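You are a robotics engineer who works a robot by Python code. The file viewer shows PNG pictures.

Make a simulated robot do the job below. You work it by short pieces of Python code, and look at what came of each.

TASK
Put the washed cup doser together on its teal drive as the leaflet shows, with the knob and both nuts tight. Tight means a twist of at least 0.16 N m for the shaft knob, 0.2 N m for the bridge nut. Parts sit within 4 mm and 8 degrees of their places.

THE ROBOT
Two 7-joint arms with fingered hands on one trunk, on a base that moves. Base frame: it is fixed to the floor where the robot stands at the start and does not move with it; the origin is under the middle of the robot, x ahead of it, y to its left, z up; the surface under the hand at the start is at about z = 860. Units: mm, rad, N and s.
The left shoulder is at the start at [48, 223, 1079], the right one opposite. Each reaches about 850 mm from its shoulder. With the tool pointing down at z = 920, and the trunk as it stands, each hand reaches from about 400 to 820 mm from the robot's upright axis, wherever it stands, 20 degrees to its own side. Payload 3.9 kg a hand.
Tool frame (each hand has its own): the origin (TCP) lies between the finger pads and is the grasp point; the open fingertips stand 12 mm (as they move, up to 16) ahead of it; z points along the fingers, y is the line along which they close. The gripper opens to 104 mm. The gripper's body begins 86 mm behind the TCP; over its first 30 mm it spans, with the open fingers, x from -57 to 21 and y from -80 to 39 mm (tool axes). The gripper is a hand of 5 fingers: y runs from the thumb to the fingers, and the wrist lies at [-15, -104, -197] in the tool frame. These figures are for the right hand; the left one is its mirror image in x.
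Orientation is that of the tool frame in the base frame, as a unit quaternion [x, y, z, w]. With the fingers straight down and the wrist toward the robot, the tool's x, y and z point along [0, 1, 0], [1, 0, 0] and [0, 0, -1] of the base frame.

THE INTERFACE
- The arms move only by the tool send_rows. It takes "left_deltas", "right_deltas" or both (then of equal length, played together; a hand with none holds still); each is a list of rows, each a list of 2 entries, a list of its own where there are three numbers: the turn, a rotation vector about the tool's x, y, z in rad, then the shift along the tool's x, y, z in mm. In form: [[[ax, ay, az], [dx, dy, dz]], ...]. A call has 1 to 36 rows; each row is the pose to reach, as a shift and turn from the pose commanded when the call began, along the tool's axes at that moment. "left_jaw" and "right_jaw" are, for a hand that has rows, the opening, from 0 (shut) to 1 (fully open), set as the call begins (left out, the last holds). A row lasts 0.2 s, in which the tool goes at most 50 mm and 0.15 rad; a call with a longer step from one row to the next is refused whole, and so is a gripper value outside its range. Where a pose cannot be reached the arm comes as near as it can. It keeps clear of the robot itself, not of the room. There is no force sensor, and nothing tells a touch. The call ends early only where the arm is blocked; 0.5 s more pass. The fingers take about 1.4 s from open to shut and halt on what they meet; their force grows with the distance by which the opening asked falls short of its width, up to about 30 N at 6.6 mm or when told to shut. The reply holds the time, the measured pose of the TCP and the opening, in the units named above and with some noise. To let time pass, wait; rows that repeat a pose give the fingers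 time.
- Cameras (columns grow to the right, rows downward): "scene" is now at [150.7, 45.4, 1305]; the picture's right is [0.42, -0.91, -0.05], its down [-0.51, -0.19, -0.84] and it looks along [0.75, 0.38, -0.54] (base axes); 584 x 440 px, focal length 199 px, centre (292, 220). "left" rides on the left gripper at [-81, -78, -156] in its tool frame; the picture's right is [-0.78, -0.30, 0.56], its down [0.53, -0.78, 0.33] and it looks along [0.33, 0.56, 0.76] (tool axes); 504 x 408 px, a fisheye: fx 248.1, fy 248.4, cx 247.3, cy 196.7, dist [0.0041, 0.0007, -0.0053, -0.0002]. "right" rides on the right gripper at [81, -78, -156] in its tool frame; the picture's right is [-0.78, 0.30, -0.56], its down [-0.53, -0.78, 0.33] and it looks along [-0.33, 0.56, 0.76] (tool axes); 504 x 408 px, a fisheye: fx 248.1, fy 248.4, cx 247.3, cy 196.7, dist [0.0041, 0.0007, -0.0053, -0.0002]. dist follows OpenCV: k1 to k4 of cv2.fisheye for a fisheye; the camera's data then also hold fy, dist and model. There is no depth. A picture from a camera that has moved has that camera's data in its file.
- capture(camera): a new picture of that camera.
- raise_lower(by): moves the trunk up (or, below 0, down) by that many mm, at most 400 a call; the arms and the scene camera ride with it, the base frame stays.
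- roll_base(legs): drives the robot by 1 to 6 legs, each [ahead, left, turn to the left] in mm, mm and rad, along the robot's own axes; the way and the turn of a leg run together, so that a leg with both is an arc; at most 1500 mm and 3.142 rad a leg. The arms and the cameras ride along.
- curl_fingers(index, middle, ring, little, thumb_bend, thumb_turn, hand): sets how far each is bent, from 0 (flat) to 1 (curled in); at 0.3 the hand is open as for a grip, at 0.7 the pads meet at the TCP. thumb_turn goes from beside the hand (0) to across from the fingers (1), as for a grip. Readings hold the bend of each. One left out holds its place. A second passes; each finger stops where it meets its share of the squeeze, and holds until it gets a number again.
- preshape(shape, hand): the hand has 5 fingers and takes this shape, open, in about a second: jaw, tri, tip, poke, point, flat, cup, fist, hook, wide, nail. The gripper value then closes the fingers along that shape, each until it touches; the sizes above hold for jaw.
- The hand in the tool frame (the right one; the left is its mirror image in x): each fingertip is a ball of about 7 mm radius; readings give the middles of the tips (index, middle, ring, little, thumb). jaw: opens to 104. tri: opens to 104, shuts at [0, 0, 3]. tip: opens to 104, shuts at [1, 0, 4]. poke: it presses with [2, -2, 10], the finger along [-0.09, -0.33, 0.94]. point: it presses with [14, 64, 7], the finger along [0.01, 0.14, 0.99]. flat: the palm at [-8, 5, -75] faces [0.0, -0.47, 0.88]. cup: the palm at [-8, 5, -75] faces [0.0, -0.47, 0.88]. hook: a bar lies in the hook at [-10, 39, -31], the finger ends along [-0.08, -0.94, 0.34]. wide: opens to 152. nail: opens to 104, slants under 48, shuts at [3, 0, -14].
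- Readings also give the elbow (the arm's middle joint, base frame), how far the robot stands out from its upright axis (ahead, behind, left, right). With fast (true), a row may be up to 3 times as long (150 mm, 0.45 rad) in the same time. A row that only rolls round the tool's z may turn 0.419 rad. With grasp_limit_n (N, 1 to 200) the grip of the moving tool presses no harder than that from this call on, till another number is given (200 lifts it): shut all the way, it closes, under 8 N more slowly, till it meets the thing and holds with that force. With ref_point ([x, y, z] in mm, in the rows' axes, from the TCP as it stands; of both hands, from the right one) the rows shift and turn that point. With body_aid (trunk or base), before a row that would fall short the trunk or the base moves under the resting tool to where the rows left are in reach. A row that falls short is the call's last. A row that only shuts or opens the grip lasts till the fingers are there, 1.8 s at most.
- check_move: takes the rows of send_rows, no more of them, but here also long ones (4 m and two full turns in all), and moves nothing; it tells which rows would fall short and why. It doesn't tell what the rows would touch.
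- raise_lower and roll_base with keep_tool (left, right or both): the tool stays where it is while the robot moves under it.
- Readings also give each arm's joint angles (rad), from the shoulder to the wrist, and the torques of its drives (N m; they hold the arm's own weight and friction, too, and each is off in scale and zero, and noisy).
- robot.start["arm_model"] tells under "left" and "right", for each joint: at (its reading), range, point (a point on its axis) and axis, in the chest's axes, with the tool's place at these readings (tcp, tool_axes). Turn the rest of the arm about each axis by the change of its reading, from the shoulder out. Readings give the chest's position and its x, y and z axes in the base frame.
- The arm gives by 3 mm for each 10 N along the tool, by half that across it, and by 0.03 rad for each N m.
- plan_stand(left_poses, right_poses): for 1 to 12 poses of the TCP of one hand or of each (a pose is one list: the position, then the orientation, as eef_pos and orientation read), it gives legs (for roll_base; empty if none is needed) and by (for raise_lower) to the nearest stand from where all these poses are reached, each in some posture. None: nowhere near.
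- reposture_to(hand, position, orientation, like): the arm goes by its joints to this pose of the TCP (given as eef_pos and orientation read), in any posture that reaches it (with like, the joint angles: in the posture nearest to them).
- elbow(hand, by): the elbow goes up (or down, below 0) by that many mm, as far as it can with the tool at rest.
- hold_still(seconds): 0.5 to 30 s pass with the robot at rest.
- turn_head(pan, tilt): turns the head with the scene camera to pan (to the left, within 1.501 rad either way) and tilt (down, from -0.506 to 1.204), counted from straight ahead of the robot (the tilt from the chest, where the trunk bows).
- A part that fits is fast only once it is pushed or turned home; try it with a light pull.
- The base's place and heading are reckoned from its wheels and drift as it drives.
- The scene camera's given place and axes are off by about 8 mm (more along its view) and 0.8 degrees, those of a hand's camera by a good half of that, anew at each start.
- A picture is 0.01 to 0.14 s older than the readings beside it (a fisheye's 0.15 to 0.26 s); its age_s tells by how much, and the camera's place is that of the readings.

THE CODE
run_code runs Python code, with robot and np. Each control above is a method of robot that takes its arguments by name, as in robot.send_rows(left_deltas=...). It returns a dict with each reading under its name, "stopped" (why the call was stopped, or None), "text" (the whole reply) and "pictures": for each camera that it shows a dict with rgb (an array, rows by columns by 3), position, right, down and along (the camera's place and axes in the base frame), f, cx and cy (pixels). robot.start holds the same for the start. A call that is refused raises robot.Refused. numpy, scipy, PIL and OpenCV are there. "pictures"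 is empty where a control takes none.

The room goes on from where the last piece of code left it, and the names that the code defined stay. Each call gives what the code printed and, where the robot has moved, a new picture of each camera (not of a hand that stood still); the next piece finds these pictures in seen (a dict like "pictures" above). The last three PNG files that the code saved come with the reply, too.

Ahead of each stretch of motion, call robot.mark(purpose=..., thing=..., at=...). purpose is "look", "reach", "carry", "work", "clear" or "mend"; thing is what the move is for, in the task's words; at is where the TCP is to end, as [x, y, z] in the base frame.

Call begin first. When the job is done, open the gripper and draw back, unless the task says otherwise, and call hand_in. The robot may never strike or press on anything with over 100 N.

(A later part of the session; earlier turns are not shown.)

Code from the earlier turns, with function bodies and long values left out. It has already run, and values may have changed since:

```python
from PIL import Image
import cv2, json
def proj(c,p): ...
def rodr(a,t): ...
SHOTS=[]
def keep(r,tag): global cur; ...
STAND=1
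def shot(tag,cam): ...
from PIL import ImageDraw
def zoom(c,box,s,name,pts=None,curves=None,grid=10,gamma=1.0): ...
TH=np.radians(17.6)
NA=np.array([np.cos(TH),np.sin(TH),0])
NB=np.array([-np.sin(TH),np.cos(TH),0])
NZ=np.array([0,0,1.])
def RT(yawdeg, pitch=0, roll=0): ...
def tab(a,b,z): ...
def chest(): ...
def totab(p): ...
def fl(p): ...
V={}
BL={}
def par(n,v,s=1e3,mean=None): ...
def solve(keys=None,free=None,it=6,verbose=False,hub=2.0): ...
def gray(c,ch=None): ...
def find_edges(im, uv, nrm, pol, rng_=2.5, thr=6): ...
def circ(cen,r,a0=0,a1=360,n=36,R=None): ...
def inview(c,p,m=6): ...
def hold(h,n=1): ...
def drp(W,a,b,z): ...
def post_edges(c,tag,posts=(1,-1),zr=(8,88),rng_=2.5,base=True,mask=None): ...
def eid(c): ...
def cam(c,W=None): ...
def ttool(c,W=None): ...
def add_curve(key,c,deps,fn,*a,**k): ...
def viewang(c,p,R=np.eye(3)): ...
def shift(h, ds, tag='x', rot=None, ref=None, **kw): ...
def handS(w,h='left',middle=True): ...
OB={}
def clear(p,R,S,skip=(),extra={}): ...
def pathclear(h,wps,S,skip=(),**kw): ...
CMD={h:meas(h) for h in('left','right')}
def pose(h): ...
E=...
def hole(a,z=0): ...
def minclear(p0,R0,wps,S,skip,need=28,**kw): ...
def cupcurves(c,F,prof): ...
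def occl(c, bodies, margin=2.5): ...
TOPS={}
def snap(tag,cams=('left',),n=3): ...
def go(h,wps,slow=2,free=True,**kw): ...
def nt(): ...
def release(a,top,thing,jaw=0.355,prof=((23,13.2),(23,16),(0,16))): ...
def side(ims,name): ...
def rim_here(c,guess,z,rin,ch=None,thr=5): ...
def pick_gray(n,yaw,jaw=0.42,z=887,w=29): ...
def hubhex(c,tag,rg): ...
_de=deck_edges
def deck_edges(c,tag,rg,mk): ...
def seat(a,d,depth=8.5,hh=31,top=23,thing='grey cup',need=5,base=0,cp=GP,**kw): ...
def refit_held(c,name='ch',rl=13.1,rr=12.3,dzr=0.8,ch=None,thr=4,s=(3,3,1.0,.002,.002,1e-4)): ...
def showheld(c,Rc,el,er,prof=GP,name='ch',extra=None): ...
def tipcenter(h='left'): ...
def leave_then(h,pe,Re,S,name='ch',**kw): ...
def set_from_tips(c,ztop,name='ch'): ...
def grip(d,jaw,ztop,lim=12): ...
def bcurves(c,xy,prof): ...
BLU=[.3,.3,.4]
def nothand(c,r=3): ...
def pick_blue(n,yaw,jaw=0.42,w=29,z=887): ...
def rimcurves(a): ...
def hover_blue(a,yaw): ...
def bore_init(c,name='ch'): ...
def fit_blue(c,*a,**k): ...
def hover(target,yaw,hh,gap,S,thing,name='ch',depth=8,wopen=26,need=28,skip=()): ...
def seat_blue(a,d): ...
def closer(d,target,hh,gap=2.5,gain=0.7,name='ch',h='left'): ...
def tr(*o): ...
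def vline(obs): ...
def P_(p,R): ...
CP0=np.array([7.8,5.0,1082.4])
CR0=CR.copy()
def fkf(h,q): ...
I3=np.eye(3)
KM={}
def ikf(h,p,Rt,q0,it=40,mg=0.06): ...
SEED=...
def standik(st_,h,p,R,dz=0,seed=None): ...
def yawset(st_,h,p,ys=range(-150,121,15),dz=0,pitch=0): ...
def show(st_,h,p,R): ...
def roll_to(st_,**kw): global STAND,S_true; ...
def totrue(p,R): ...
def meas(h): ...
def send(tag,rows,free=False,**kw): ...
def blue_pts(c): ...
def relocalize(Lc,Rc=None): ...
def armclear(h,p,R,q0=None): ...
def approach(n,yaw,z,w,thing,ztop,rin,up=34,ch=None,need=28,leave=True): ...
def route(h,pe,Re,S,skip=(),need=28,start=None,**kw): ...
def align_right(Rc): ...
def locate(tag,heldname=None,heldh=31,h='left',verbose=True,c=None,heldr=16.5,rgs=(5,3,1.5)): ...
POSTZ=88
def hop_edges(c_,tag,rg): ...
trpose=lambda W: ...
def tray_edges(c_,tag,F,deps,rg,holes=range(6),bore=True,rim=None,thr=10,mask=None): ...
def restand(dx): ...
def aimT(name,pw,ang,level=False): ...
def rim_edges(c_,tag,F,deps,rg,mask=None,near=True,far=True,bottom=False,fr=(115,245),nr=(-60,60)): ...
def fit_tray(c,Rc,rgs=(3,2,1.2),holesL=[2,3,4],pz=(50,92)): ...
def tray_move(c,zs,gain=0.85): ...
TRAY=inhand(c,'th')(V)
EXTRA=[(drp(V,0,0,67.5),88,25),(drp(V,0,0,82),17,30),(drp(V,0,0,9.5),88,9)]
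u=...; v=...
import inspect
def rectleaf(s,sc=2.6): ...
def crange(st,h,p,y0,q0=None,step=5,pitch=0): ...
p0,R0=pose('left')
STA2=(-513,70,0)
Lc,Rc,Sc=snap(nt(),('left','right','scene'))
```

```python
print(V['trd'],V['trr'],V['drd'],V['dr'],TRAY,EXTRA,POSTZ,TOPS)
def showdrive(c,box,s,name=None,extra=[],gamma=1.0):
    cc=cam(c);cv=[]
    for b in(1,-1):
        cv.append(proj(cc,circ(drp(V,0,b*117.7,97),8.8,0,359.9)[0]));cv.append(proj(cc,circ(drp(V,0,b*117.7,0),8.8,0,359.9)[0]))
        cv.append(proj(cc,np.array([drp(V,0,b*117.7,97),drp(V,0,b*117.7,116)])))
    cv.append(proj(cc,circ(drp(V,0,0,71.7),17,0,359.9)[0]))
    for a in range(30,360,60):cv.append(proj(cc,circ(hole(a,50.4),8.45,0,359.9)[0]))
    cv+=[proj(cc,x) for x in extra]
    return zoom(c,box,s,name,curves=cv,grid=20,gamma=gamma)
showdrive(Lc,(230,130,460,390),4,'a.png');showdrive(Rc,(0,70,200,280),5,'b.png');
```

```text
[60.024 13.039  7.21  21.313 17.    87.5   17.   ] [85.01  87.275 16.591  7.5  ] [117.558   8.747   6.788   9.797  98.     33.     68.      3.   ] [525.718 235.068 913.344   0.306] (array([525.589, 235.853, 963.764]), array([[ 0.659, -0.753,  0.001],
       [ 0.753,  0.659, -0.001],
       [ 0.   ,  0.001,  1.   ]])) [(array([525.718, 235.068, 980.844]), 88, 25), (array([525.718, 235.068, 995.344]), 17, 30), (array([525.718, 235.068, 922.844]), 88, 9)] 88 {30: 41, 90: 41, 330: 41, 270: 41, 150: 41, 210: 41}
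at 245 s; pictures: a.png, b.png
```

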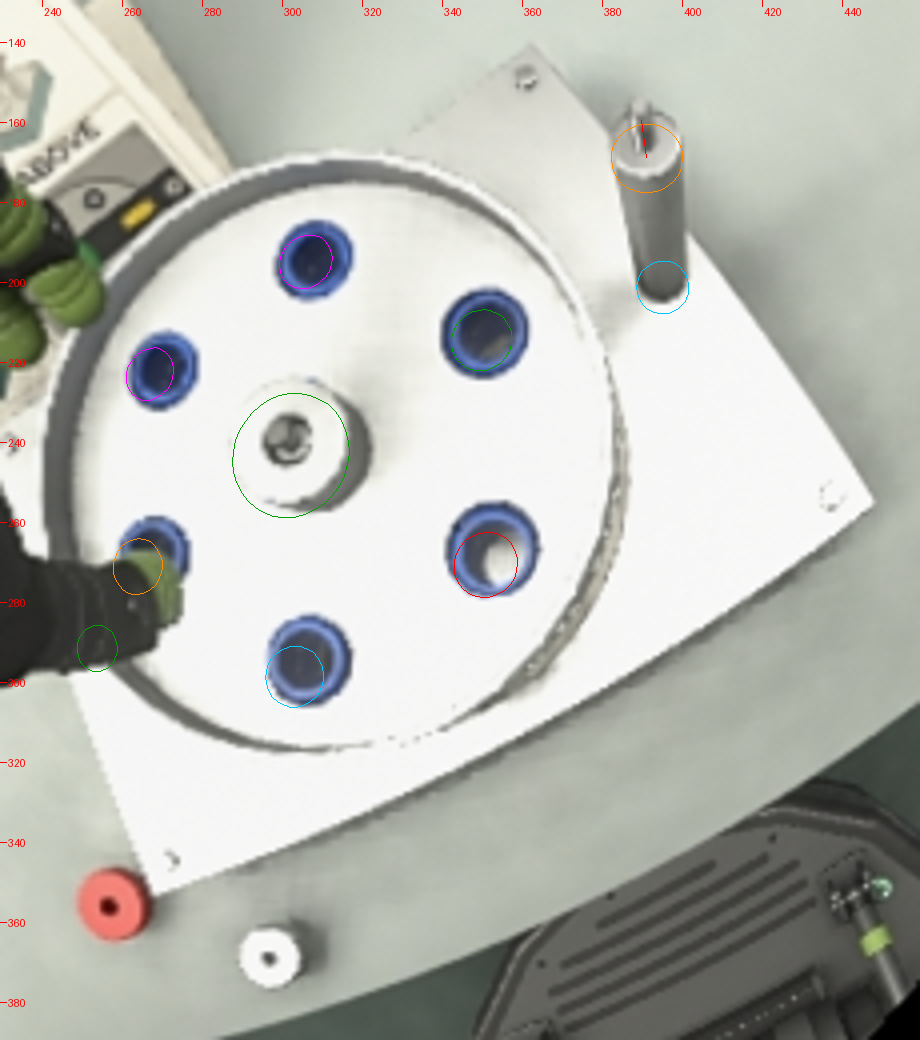

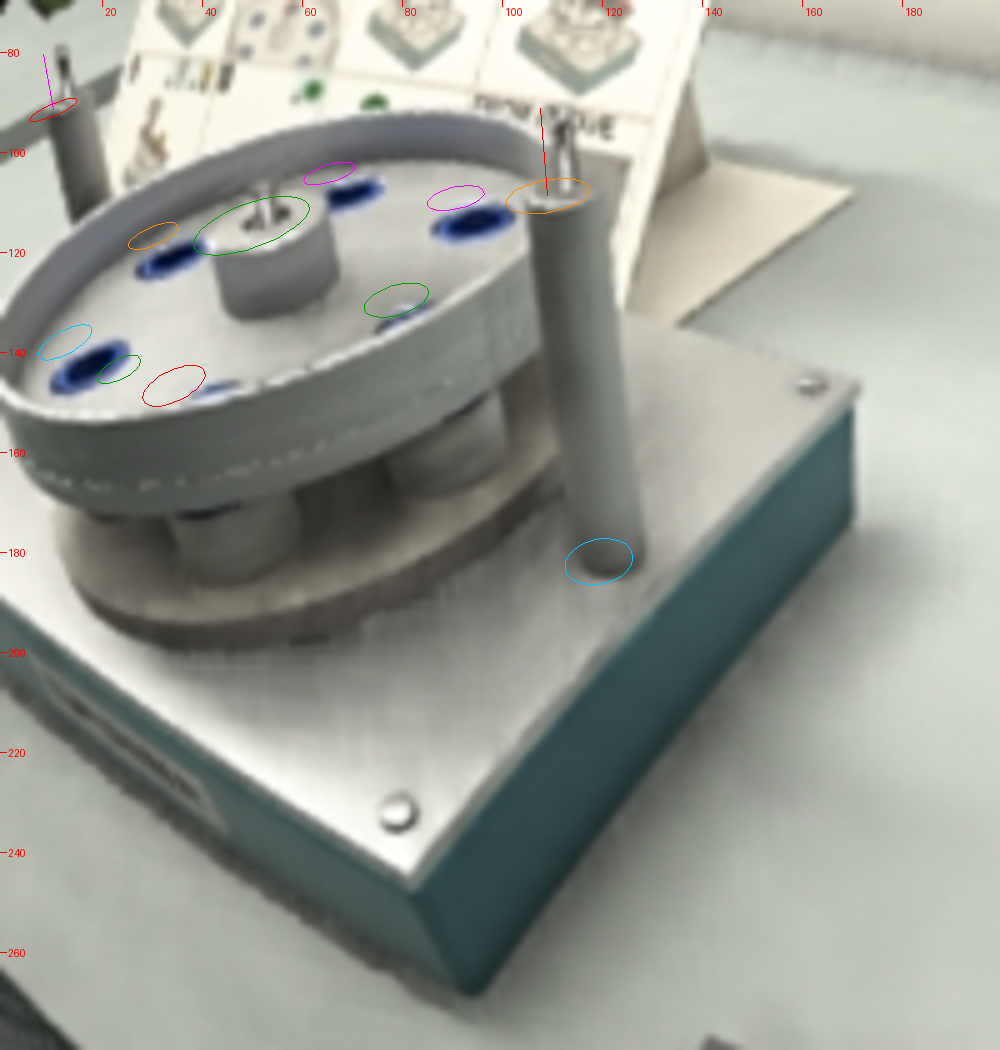

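```python
FT=lambda W:TRAY
BODIES=lambda:[(drp(V,0,0,67.5),88,25),(drp(V,0,0,9.5),88,9)]
def land(c,rg,hb=[],holes=True,posts=True):
    tag='N'+c['tag']+c['cam']
    for k in[k for k in BL if k[0]==tag]:BL.pop(k)
    E=[np.zeros((0,2))];cc=cam(c);hub=[(drp(V,0,0,72),17.5,22)];ps=[(drp(V,0,b*117.7,98),9,98) for b in(1,-1)]
    mk=occl(c,BODIES()+hub+hb)
    if posts:
        for b in(1,-1):
            if inview(c,drp(V,0,b*117.7,50),5):E.append(post_edges(c,tag,(b,),rng_=rg,mask=mk,zr=(8,POSTZ)))
    if rg<3:E.append(_de(c,tag,rg,occl(c,BODIES()+hub+hb+ps)))
    if holes:
        m0=occl(c,hub+hb+[p for p in ps if np.linalg.norm((p[0]-cc['position'])[:2])<np.linalg.norm((drp(V,0,0,0)-cc['position'])[:2])],1)
        rim=np.zeros(c['rgb'].shape[:2],np.uint8);cv2.fillPoly(rim,[proj(cc,circ(drp(V,0,0,67),83,n=72)[0]).round().astype(np.int32)],1)
        mk2=lambda uv:m0(uv)&(rim[np.clip(uv[:,1].round().astype(int),0,rim.shape[0]-1),np.clip(uv[:,0].round().astype(int),0,rim.shape[1]-1)]>0)
        E.append(tray_edges(c,tag,FT,[],rg,bore=False,mask=mk2))
    c['E']=np.vstack(E);return [k for k in BL if k[0]==tag]
def loc2(c,hb=[],rgs=(4,2.5,1.5),**kw):
    for rg in rgs:
        ks=land(c,rg,hb,**kw);sd=solve(keys=ks,free=[eid(c)],it=3)
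    f=np.concatenate([BL[k][1](V) for k in ks])
    print(c['tag'],c['cam'],'e',V[eid(c)].round(3),'sd',sd[eid(c)][3:].round(2),'n',len(f),'rms %.2f'%np.sqrt(np.mean(f**2)),'true-cmd',(np.array([NA,NB,NZ])@(ttool(c)[0]-pose(c['cam'])[0])).round(1) if c['cam']!='scene' else '')
    return ks
def reloc2(cs,hb=[],**kw):
    sN='s%d'%STAND
    for rg in(5,4,2.5,1.5):
        ks=sum([land(c,rg,hb,**kw) for c in cs],[]);solve(keys=ks,free=[sN]+[eid(c) for c in cs],it=3,verbose=True)
    print(V[sN],[V[eid(c)].round(3) for c in cs])
    for h in CMD:CMD[h]=meas(h)
reloc2([Lc,Rc])
showdrive(Lc,(230,130,460,390),4,'a.png');showdrive(Rc,(0,70,200,280),5,'b.png');
print(totab(pose('left')[0]),totab(pose('right')[0]))
```

```text
rms 0.9606299507068731 280
rms 0.7130822975253124 290
rms 0.6645626456585901 373
rms 0.6159008972156321 362
[-3.632  0.826  0.   ] [array([-0.001, -0.   , -0.   , -0.76 ,  0.062, -0.259]), array([ 0.002, -0.003,  0.   ,  0.54 ,  0.199, -1.005])]
[  -8.306   17.463 1070.482] [ -62.771 -283.823  973.213]
at 245 s; pictures: a.png, b.png
```

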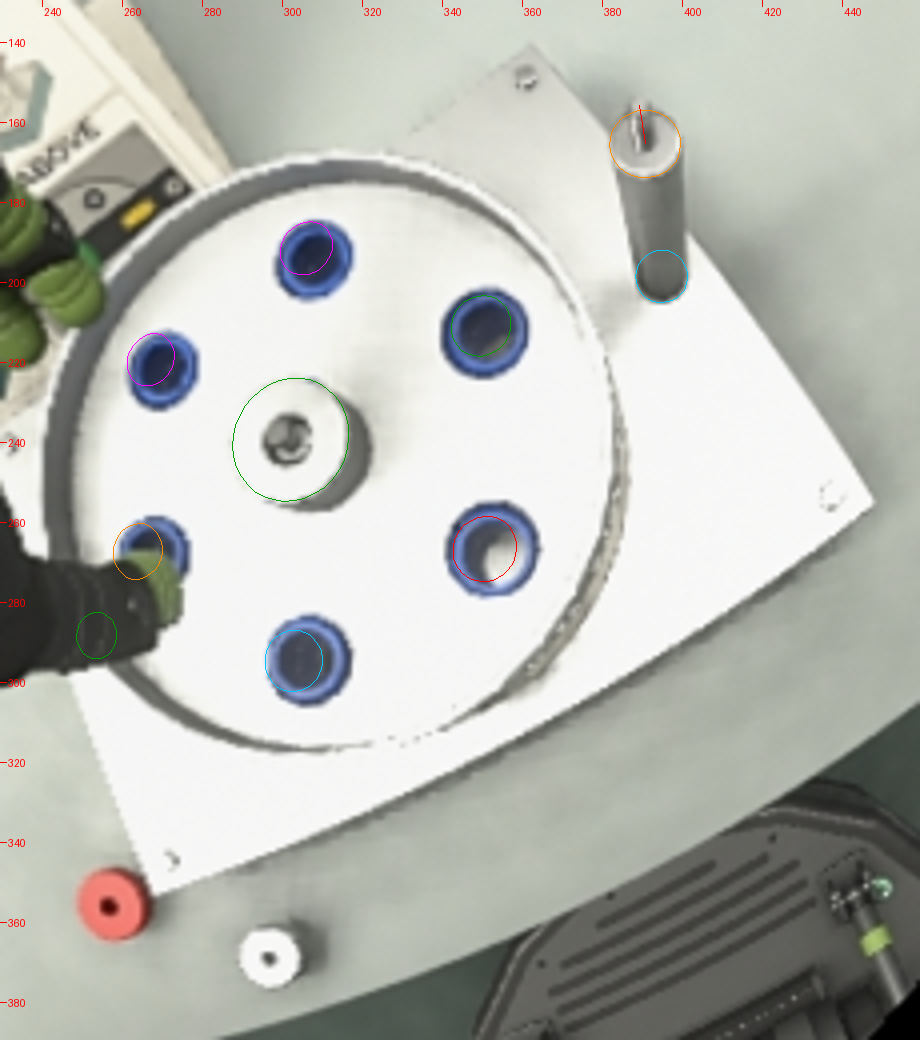

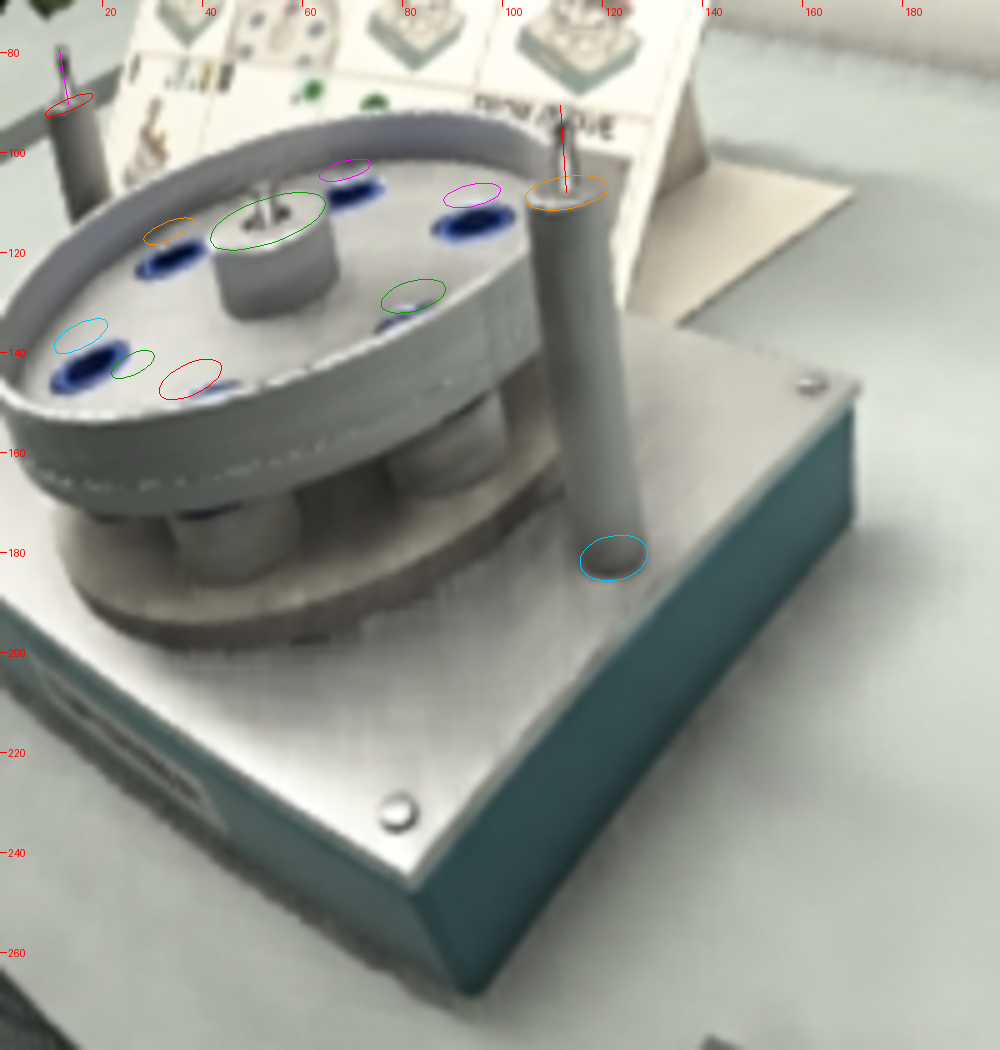

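```python
def showdrive(c,box,s,name=None,extra=[],gamma=1.0):
    cc=cam(c);cv=[]
    for b in(1,-1):
        cv.append(proj(cc,circ(drp(V,0,b*117.7,97),8.8,0,359.9)[0]));cv.append(proj(cc,circ(drp(V,0,b*117.7,0),8.8,0,359.9)[0]))
        cv.append(proj(cc,np.array([drp(V,0,b*117.7,97),drp(V,0,b*117.7,116)])))
    cv.append(proj(cc,circ(drp(V,0,0,71.7),17,0,359.9)[0]))
    for a in range(30,360,60):cv.append(proj(cc,circ(hole(a,41),13,0,359.9)[0]))
    cv+=[proj(cc,x) for x in extra]
    return zoom(c,box,s,name,curves=cv,grid=20,gamma=gamma)
def views(P,maxd=330,since=0):
    o=[]
    for s in SHOTS[since:]:
        if s['cam']=='scene' or 'eid' not in s:continue
        cc=cam(s);d=P-cc['position'];D=np.linalg.norm(d);uv=proj(cc,P)
        if d@cc['along']>0.3*D and 20<uv[0]<484 and 15<uv[1]<393 and np.hypot(uv[0]-247,uv[1]-197)<255 and D<maxd and nothand(s)(uv[None])[0]:
            o.append((round(D),s['tag'],s['cam'],round(np.degrees(np.arcsin(-d[2]/D))),uv.round().tolist()))
    return sorted(o)
def tiles(P,vs,name,hw=28,sc=6,curves=None,cols=4,gamma=1.0):
    ims=[]
    for v in vs:
        s=shot(v[1],v[2]) if not isinstance(v,dict) else v;cc=cam(s);u,w=proj(cc,P)
        im=zoom(s,(u-hw,w-hw,u+hw,w+hw),sc,None,curves=None if curves is None else[proj(cc,x) for x in curves],grid=10,gamma=gamma);ImageDraw.Draw(im).text((5,im.height-14),s['tag']+s['cam'],fill=(255,255,0));ims.append(im)
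    W_,H_=ims[0].size;o=Image.new('RGB',(W_*min(cols,len(ims)),H_*((len(ims)+cols-1)//cols)))
    for i,im in enumerate(ims):o.paste(im,(i%cols*W_,i//cols*H_))
    o.save(name)
Pk=tab(-97,181,872);Pn=tab(-140,122,872)
vk=views(Pk);vn=views(Pn,360);print(vk[:20]);print(vn[:20])
tiles(Pk,vk[:9],'a.png',cols=3);tiles(Pn,vn[:9],'b.png',cols=3)
```

```text
[(194, 'p47', 'left', 66, [321.0, 213.0]), (228, 'p46', 'left', 70, [336.0, 226.0]), (229, 'p3', 'left', 66, [473.0, 200.0]), (242, 'p11', 'left', 47, [245.0, 173.0]), (248, 'p24', 'left', 69, [368.0, 381.0]), (249, 'p23', 'left', 69, [369.0, 381.0]), (257, 'p40', 'left', 56, [273.0, 386.0]), (261, 'p10', 'left', 52, [261.0, 190.0]), (261, 'p50', 'left', 70, [371.0, 376.0]), (262, 'p22', 'left', 70, [371.0, 378.0]), (262, 'p49', 'left', 70, [371.0, 376.0]), (276, 'p37', 'left', 65, [342.0, 390.0]), (285, 'p48', 'left', 71, [375.0, 371.0]), (303, 'p64', 'left', 63, [327.0, 390.0]), (314, 'p2', 'left', 72, [458.0, 228.0])]
[(203, 'p47', 'left', 61, [389.0, 151.0]), (234, 'p24', 'left', 80, [424.0, 318.0]), (235, 'p46', 'left', 66, [396.0, 173.0]), (236, 'p23', 'left', 80, [424.0, 318.0]), (238, 'p39', 'left', 79, [384.0, 335.0]), (239, 'p38', 'left', 79, [383.0, 335.0]), (244, 'p11', 'left', 46, [297.0, 118.0]), (249, 'p22', 'left', 81, [423.0, 318.0]), (249, 'p49', 'left', 81, [423.0, 316.0]), (249, 'p50', 'left', 81, [423.0, 316.0]), (254, 'p37', 'left', 80, [384.0, 330.0]), (254, 'p66', 'left', 75, [368.0, 347.0]), (255, 'p65', 'left', 76, [368.0, 347.0]), (261, 'p10', 'left', 51, [310.0, 140.0]), (273, 'p48', 'left', 81, [422.0, 316.0]), (279, 'p64', 'left', 76, [374.0, 345.0]), (287, 'p59', 'left', 67, [374.0, 390.0]), (292, 'p58', 'left', 67, [377.0, 392.0]), (317, 'p44', 'left', 47, [225.0, 386.0]), (317, 'p45', 'left',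 47, [225.0, 387.0])]
at 245 s; pictures: a.png, b.png
```

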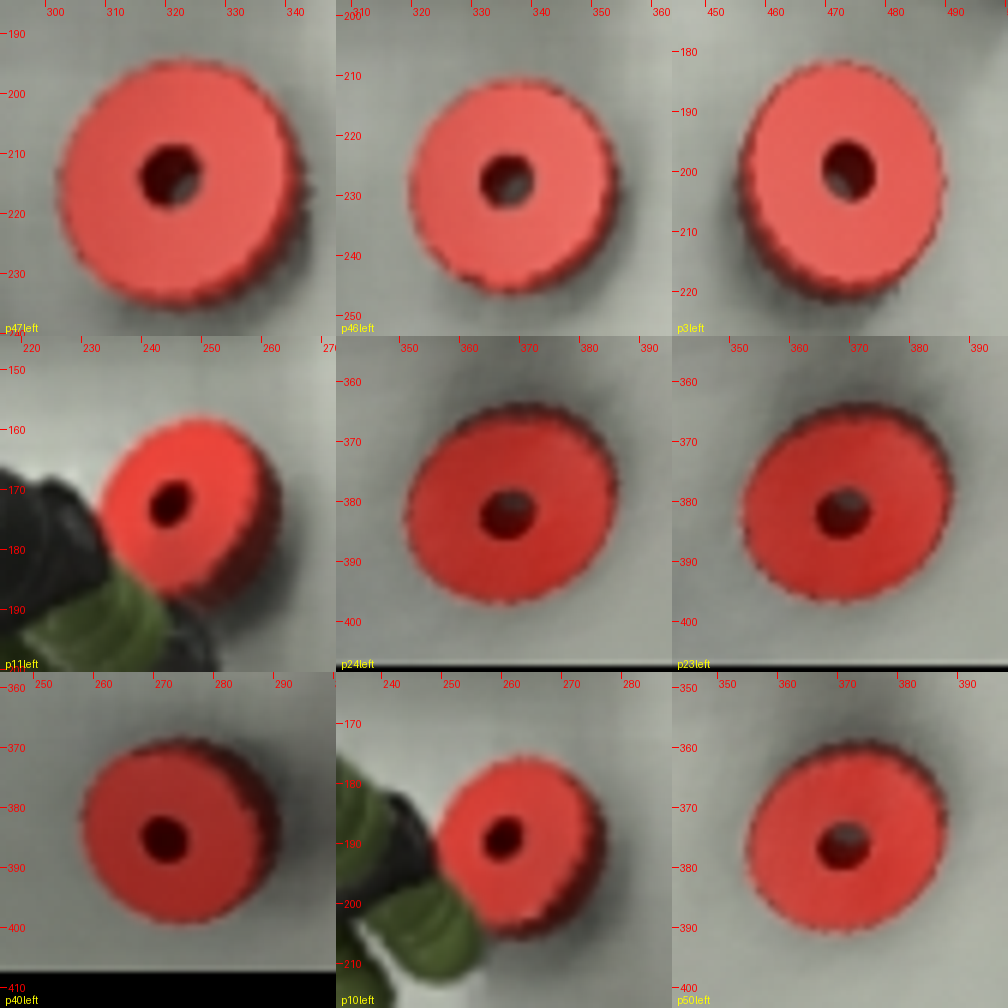

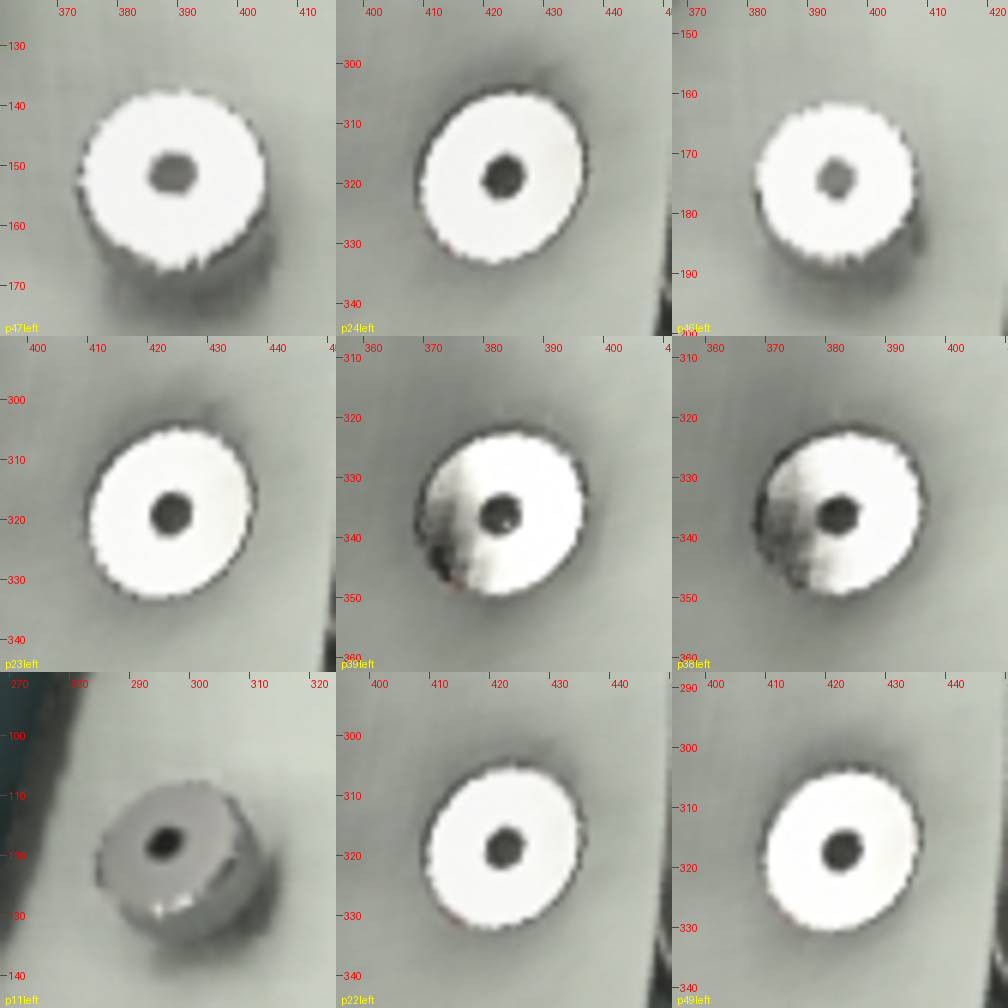

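```python
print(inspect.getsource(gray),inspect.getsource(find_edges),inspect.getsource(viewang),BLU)
par('kn',tab(-97,181,874),[5,5,5]);par('knd',[15.5,4,10],[3,2,6])   # R, hole r, thickness
par('n1',tab(-140,122,874),[5,5,5]);par('nd',[12.5,3,12],[3,2,6])
REDC=np.array([1,-.5,-.5])
def disc_edges(c,tag,F,deps,dn,rg,kind='red',mask=None,holeonly=False,bottom=True):
    p,R=F(V);a=viewang(c,p,R);mk=nothand(c,1) if mask is None else mask;E=[]
    E.append(add_curve((tag,'h'),c,deps+[dn],lambda W:circ(F(W)[0],W[dn][1],n=24,R=F(W)[1]),+1,min(rg,2.5),ch=np.array([1.,0,0]),thr=12,neff=8,mask=mask))
    if not holeonly:
        if kind=='red':
            E.append(add_curve((tag,'far'),c,deps+[dn],lambda W:circ(F(W)[0],W[dn][0],a+80,a+280,30,F(W)[1]),-1,rg,ch=REDC,thr=8,neff=8,mask=mk))
            E.append(add_curve((tag,'near'),c,deps+[dn],lambda W:circ(F(W)[0],W[dn][0],a-60,a+60,16,F(W)[1]),-1,rg,ch=np.array([1.,0,0]),thr=8,neff=4,sig=.6,mask=mk))
        else:
            E.append(add_curve((tag,'far'),c,deps+[dn],lambda W:circ(F(W)[0],W[dn][0],n=40,R=F(W)[1]),-1,rg,thr=8,neff=10,sig=.5,mask=mk))
    return np.vstack(E)
FK=lambda W:(W['kn'],I3);FN=lambda W:(W['n1'],I3)
KS=[shot(t,'left') for t in('p47','p46','p3','p11','p24','p40','p10','p50')]+[Lc]
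NS=[shot(t,'left') for t in('p47','p46','p24','p22','p11','p37','p66')]+[Lc]
for rg in(3,2,1.2):
    for s in KS:disc_edges(s,'K'+s['tag'],FK,['kn'],'knd',rg)
    for s in NS:disc_edges(s,'KN'+s['tag'],FN,['n1'],'nd',rg,'steel',holeonly=s['tag']=='p11')
    ks=[k for k in BL if str(k[0]).startswith('K')];sd=solve(keys=ks,free=['kn','knd','n1','nd'],it=3,verbose=True)
print(totab(V['kn']),V['knd'],sd['kn']);print(totab(V['n1']),V['nd'],sd['n1'])
C0=lambda p,r,R=None:circ(p,r,0,359.9,R=R)[0]
tiles(V['kn'],KS,'a.png',cols=3,curves=[C0(V['kn'],V['knd'][0]),C0(V['kn'],V['knd'][1]),C0(np.r_[V['kn'][:2],860],V['knd'][0]),C0(np.r_[V['kn'][:2],860],V['knd'][1])],gamma=.7)
tiles(V['n1'],NS+[Sc],'b.png',cols=3,curves=[C0(V['n1'],V['nd'][0]),C0(V['n1'],V['nd'][1]),C0(np.r_[V['n1'][:2],860],V['nd'][0])])
```

```text
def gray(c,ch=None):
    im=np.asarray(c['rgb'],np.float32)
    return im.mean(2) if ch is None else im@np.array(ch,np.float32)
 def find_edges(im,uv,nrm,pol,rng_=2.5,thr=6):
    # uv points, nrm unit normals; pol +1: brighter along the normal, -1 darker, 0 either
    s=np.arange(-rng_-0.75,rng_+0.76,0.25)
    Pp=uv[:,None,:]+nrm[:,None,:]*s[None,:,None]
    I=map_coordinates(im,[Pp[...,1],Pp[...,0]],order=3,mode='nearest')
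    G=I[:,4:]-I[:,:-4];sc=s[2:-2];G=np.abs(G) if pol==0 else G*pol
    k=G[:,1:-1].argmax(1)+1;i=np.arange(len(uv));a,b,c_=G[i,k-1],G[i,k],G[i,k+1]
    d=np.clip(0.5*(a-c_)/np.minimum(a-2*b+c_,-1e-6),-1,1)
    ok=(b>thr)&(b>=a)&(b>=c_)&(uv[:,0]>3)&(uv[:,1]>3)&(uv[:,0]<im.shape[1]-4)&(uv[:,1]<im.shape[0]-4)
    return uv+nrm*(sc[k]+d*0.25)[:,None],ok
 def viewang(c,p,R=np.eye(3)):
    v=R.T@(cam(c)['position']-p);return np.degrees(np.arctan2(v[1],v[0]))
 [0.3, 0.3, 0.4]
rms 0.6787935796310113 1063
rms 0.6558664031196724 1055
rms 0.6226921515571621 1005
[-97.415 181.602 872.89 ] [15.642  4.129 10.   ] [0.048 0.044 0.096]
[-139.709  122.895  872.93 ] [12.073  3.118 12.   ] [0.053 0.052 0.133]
at 245 s; pictures: a.png, b.png
```

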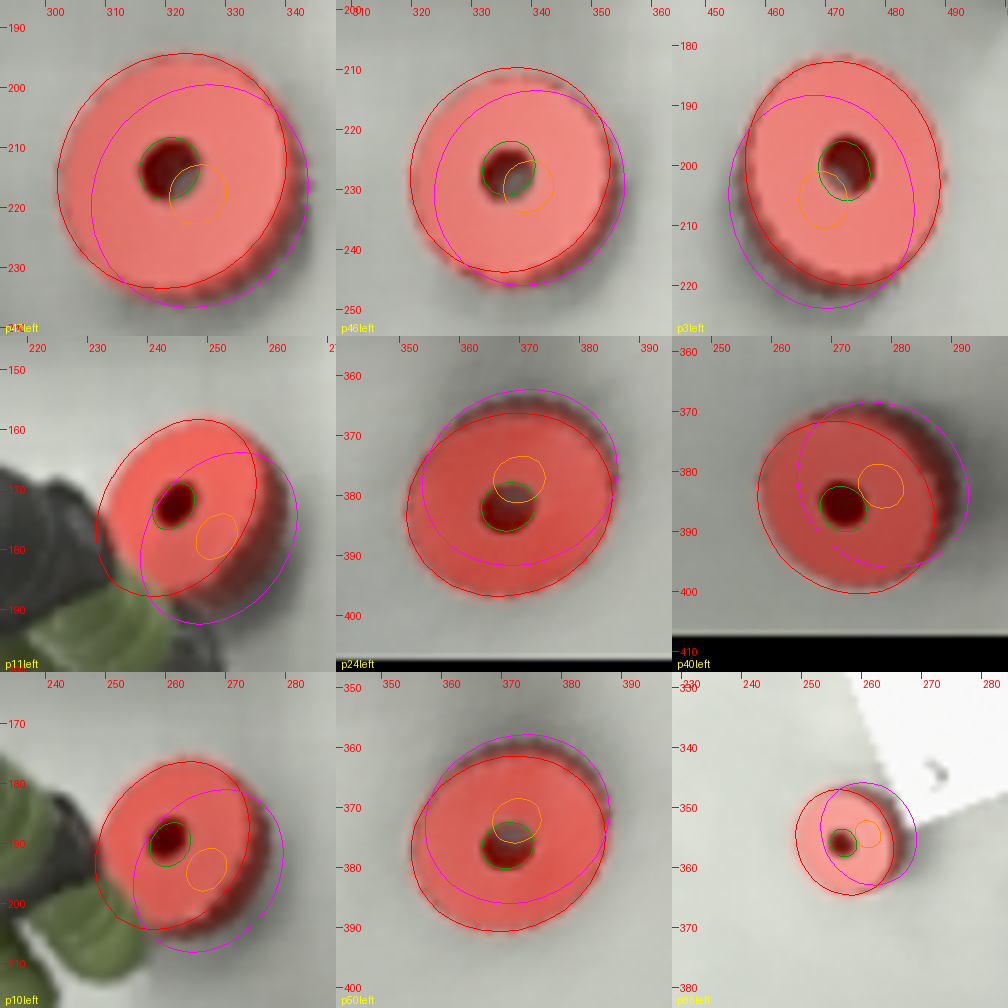

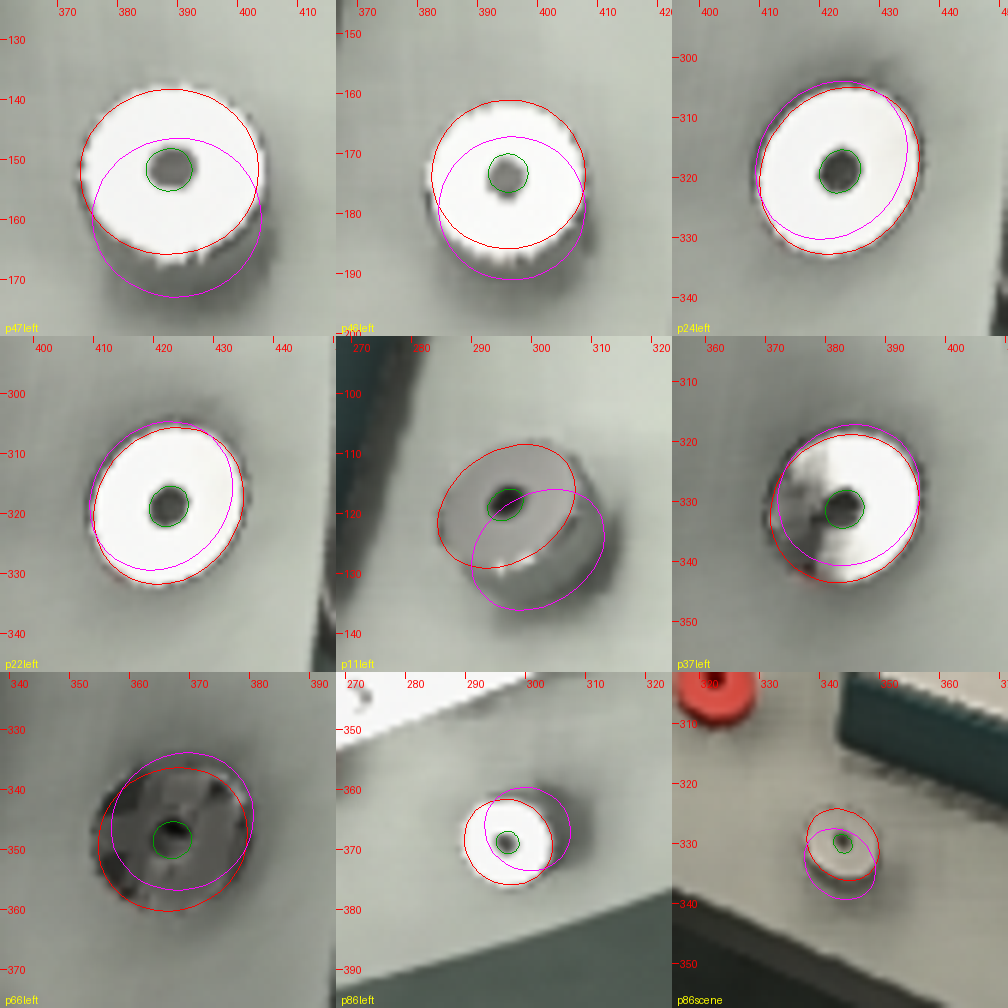

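```python
Pst=drp(V,0,0,82)
tg=[s for s in SHOTS if s['cam']!='scene'][-10:]
print([(s['tag'],s['cam']) for s in tg])
cv=[C0(drp(V,0,0,82),3),C0(drp(V,0,0,71.7),17),C0(drp(V,0,0,71.7),7.2),C0(drp(V,0,0,71.7),4)]
S85=[s for s in SHOTS if s['tag']=='p85' and s['cam']!='scene']
for s in S85: loc2(s,hb=[])
tiles(drp(V,0,0,74),S85+[Lc,Rc],'a.png',hw=24,sc=10,cols=2)
tiles(drp(V,0,0,74),S85+[Lc,Rc],'b.png',hw=24,sc=10,cols=2,curves=cv)
cp,cr=chest();cp,cr=totrue(cp,cr);q=np.array(cur['left_joint angles'])
for ys in(range(0,76,15),range(0,-166,-15)):
    qq=q.copy()
    for y in ys:
        qq,e,pts=ikf('left',cr.T@(tab(0,0,997)-cp),cr.T@RT(y),qq,100);P_=(cr@pts.T).T+cp
        print(y,qq.round(2),round(e,3),totab(P_[3]).round(),'%.0f %s'%clear(tab(0,0,993),RT(y),handS(27),skip=['hub','stud','shaft']))
```

```text
[('p82', 'left'), ('p82', 'right'), ('p83', 'left'), ('p83', 'right'), ('p84', 'left'), ('p84', 'right'), ('p85', 'left'), ('p85', 'right'), ('p86', 'left'), ('p86', 'right')]
p85 left e [-0.001 -0.001 -0.004  0.085 -0.63   0.827] sd [0.09 0.08 0.17] n 158 rms 0.49 true-cmd [  9.6 -17.9 -89.8]
p85 right e [ 0.002  0.002 -0.001 -1.372 -0.883  0.833] sd [0.48 0.36 0.51] n 103 rms 1.15 true-cmd [-155.    68.7    0.8]
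0 [ 2.17  0.13 -1.74  1.6   1.38 -1.38  1.5 ] 0.0 [-174.  309. 1219.] 17 trayon
15 [ 2.19  0.04 -1.76  1.52  1.42 -1.51  1.72] 0.0 [-176.  280. 1225.] 17 trayon
30 [ 2.19 -0.05 -1.78  1.41  1.48 -1.65  1.9 ] 0.0 [-178.  252. 1225.] 17 trayon
45 [ 2.19 -0.14 -1.8   1.27  1.55 -1.77  2.07] 0.0 [-180.  223. 1221.] 17 trayon
60 [ 2.17 -0.22 -1.82  1.1   1.63 -1.89  2.22] 0.0 [-183.  196. 1211.] 17 trayon
75 [ 2.19 -0.33 -1.94  0.91  1.81 -1.95  2.34] 0.0 [-194.  165. 1210.] 17 trayon
0 [ 2.17  0.13 -1.74  1.6   1.38 -1.38  1.5 ] 0.0 [-174.  309. 1219.] 17 trayon
-15 [ 2.13  0.21 -1.71  1.64  1.38 -1.24  1.24] 0.0 [-173.  335. 1209.] 17 trayon
-30 [ 2.09  0.27 -1.67  1.64  1.43 -1.12  0.94] 0.001 [-171.  355. 1194.] 17 trayon
-45 [ 2.03  0.31 -1.62  1.61  1.55 -1.05  0.58] 0.001 [-168.  368. 1177.] 17 trayon
-60 [ 1.97  0.32 -1.55  1.53  1.7  -1.04  0.19] 0.0 [-163.  372. 1158.] 17 trayon
-75 [ 1.9   0.3  -1.48  1.42  1.85 -1.11 -0.2 ] 0.0 [-157.  365. 1140.] 17 trayon
-90 [ 1.85  0.25 -1.41  1.28  1.98 -1.23 -0.55] 0.002 [-151.  349. 1126.] 17 trayon
-105 [ 1.82  0.17 -1.36  1.12  2.07 -1.4  -0.86] 0.001 [-146.  323. 1119.] 17 trayon
-120 [ 1.82  0.06 -1.34  0.92  2.13 -1.59 -1.16] 0.001 [-143.  290. 1118.] 17 trayon
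-135 [ 1.84 -0.06 -1.33  0.69  2.14 -1.79 -1.46] 0.001 [-146.  247. 1123.] 17 trayon
-150 [ 1.96 -0.25 -1.82  0.35  2.57 -1.95 -1.88] 0.002 [-163.  187. 1149.] 17 trayon
-165 [ 2.04 -0.26 -2.11  0.46  2.8  -1.95 -2.14] 0.065 [-169.  187. 1169.] 17 trayon
at 245 s; pictures: a.png, b.png
```

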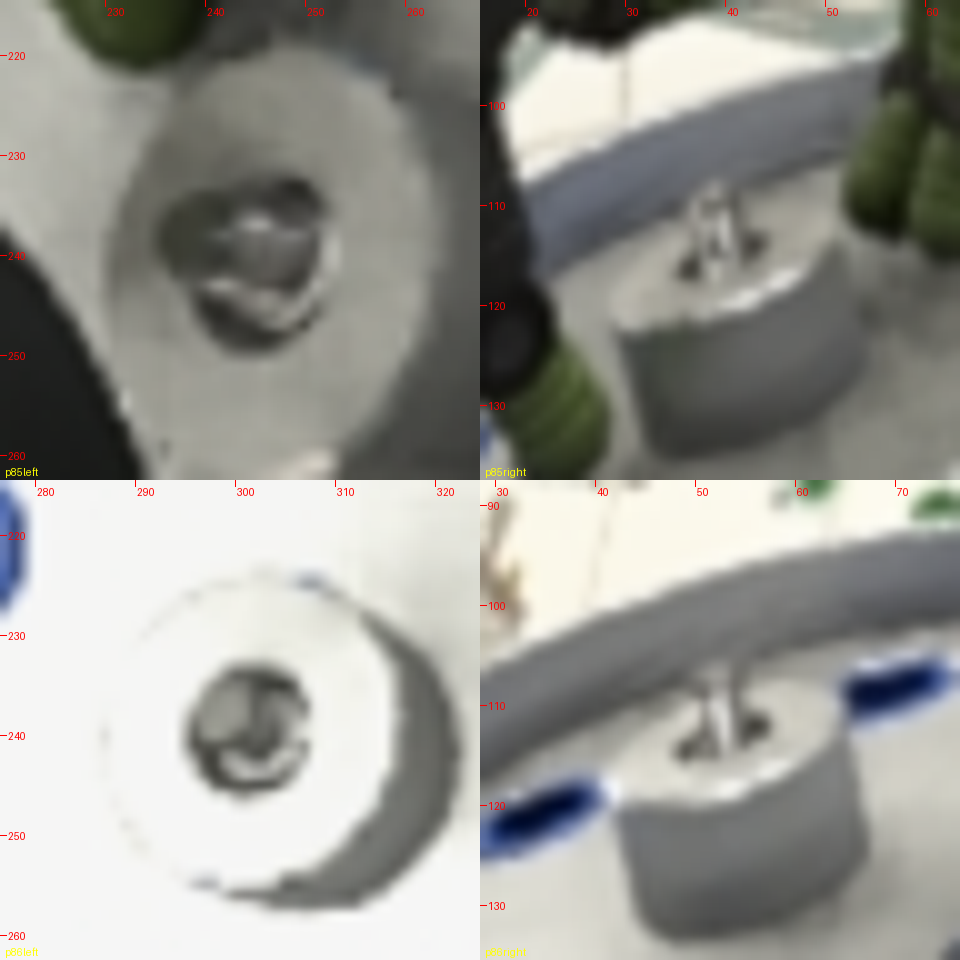

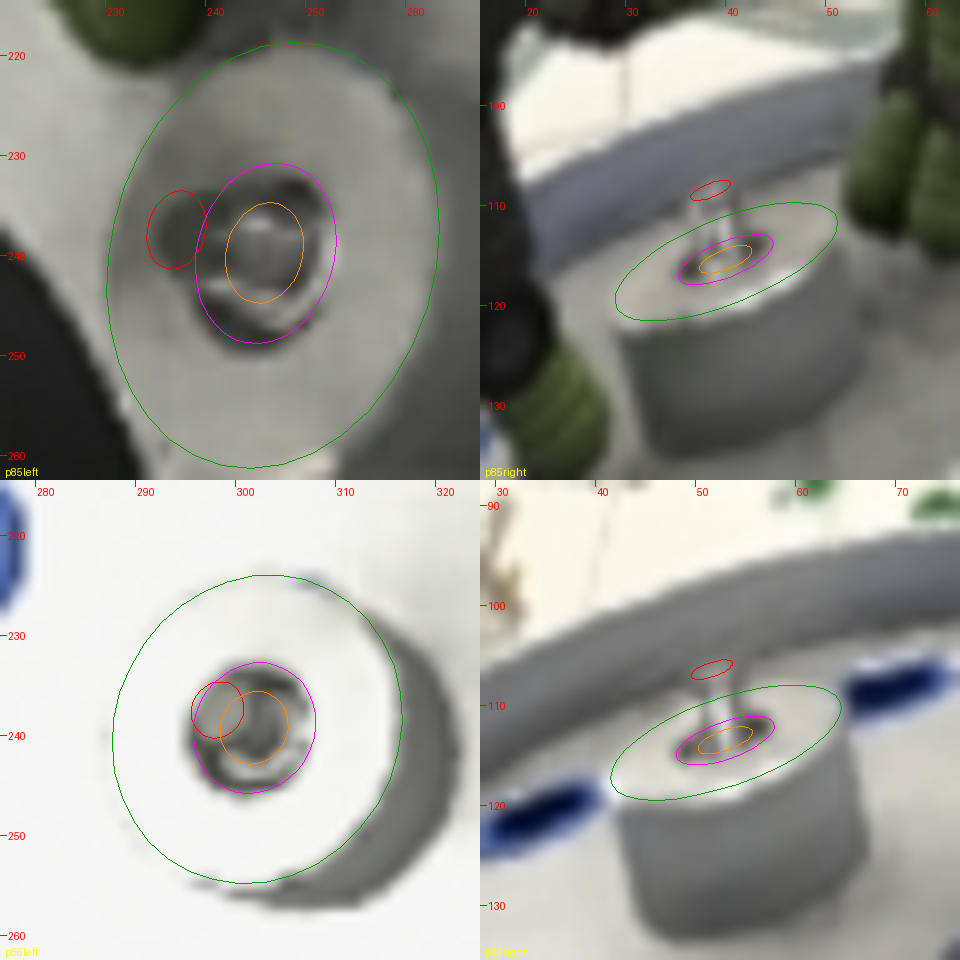

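```python
o=OB.pop('red');tgt=np.r_[V['kn'][:2],873.0];YK=10
print(clear(tgt,RT(YK),handS(32.5)))
OB['tgt']=o
wps=route('left',tgt+[0,0,30],RT(YK),handS(32.5),need=28);OB.pop('tgt')
wps=wps[1:] if False else wps
print([armclear('left',*w_)[0] for w_ in wps])
w2=[(tab(-85,95,1050),RT(4)),(tgt+[0,0,85],RT(YK)),(tgt+[0,0,30],RT(YK))]
pathclear('left',w2,handS(32.5));print(minclear(*pose('left'),w2,handS(32.5),()))
```

```text
(np.float64(31.103026412024285), 'nut1')
route clear 31 postLs rows 11 [[-8.0, 17.0, 1115.0], [-97.0, 182.0, 1028.0], [-97.0, 182.0, 903.0]]
[(np.float64(252.26869982573268), 'postLs'), (np.float64(240.45264436320025), 'postLs'), (np.float64(171.21025964033115), 'rim9')]
clear 63 48 38 36 36 39 39 33 33
(np.float64(33.56588564658091), 'postLs', 9)
at 245 s; pictures: none, as the robot has not moved
```

```python
robot.mark(purpose='reach',thing='shaft knob',at=fl(tgt))
go('left',w2,slow=2)
c=snap(nt());KH=c
par('tmp',V['kn'],[4,4,.3]);FTm=lambda W:(W['tmp'],I3)
for rg in(4,2.5,1.2):
    E=disc_edges(c,'tmpk',FTm,['tmp'],'knd',rg);solve(keys=[k for k in BL if k[0]=='tmpk'],free=['tmp'],it=3,verbose=True)
print(totab(V['tmp']),totab(ttool(c)[0]),totab(pose('left')[0]))
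u,v=proj(cam(c),V['tmp']);zoom(c,(u-80,v-80,u+80,v+80),5,'a.png',pts=E,curves=[proj(cam(c),C0(V['tmp'],15.6))])
```

```text
left tab [-98.8 181.9 903.6] yaw 9.9 err [-1.3  0.3  0.6] rot [ 0.    -0.003 -0.002] gap 49.7 t 247.9
Traceback (most recent call last):
  File "code117", line 4, in <module>
    c=snap(nt());KH=c
           ~~^^
  File "code49", line 24, in nt
    def nt(): NS[0]+=1;return 'p%d'%NS[0]
              ^^^^^^^^
TypeError: unsupported operand type(s) for +=: 'dict' and 'int'
at 248 s; pictures: scene, left
```

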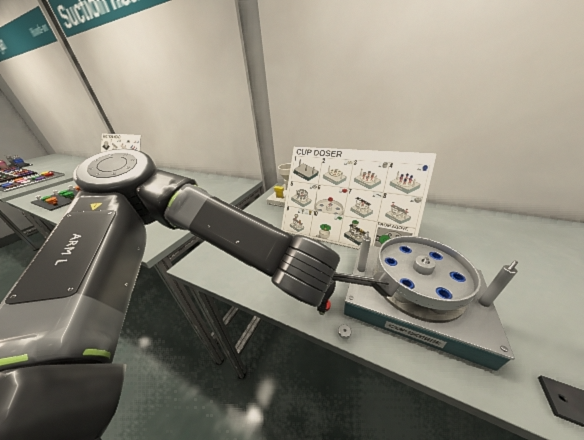

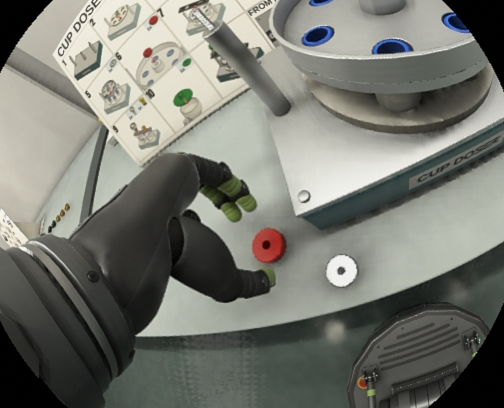

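```python
NUTS=NS;NS=[86]
c=snap(nt());KH=c
par('tmp',V['kn'],[4,4,.3]);FTm=lambda W:(W['tmp'],I3)
for rg in(4,2.5,1.2):
    E=disc_edges(c,'tmpk',FTm,['tmp'],'knd',rg);solve(keys=[k for k in BL if k[0]=='tmpk'],free=['tmp'],it=3,verbose=True)
print(totab(V['tmp']),totab(ttool(c)[0]),totab(pose('left')[0]))
u,v=proj(cam(c),V['tmp']);zoom(c,(u-80,v-80,u+100,v+80),5,'a.png',curves=[proj(cam(c),C0(V['tmp'],15.6)),proj(cam(c),C0(V['n1'],12.1)),proj(cam(c),C0(np.r_[V['tmp'][:2],861],15.6)),proj(cam(c),C0(np.r_[V['n1'][:2],861],12.1))])
```

```text
rms 0.39596389510622554 70
rms 0.3489774080522246 70
rms 0.3488951422937732 70
[-97.085 183.001 872.865] [-98.755 181.872 903.555] [-97.75  181.669 903.139]
at 248 s; pictures: a.png
```

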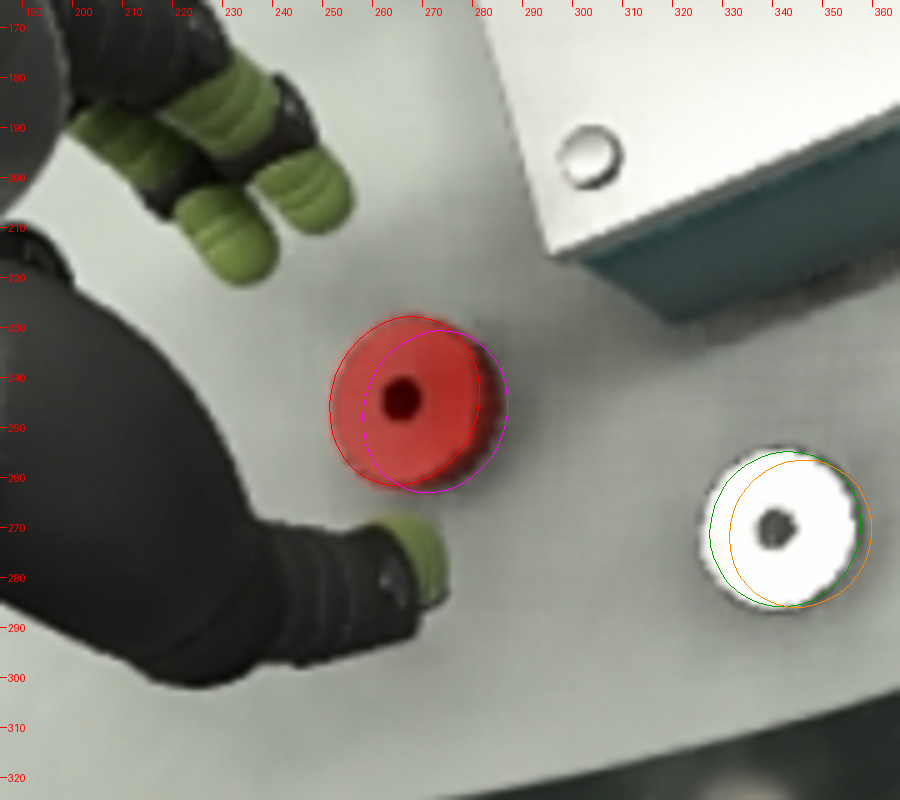

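```python
d=1.1*NA+1.2*NB+(873.0-pose('left')[0][2]-0.2)*NZ
shift('left',[d*[.7,.7,.3],d*[1,1,.65],d*[1,1,.9],d],free=True,left_jaw=0.42)
r=send('x',hold('left'),left_jaw=0.0,grasp_limit_n=12)
c=snap(nt());KG=c;print(cur['left_fingertips'],tipcenter(),cur['left_joint torques'])
u,v=proj(cam(c),V['tmp']);zoom(c,(u-60,v-60,u+60,v+60),7,'a.png',curves=[proj(cam(c),C0(V['tmp'],15.6))])
```

```text
left tab [-98.1 182.5 874.2] yaw 9.9 err [-1.4 -0.3  1.4] rot [ 0.001 -0.002 -0.002] gap 44.0 t 249.1
left tab [-97.8 183.  874.1] yaw 9.9 err [-0.8  0.2  1. ] rot [ 0.    -0.001 -0.001] gap 24.8 t 250.5
[[-8.1, 18.6, 3.5], [9.2, 18.9, 4.5], [25.7, -5.7, -57.5], [35.8, -8.3, -63.1], [-0.1, -20.6, 2.8]] (array([0.875, 0.015]), np.float64(20.63831928088706)) [12.15, -1.38, 7.9, -0.73, -0.88, -0.09, 0.04]
at 250 s; pictures: scene, left, a.png
```

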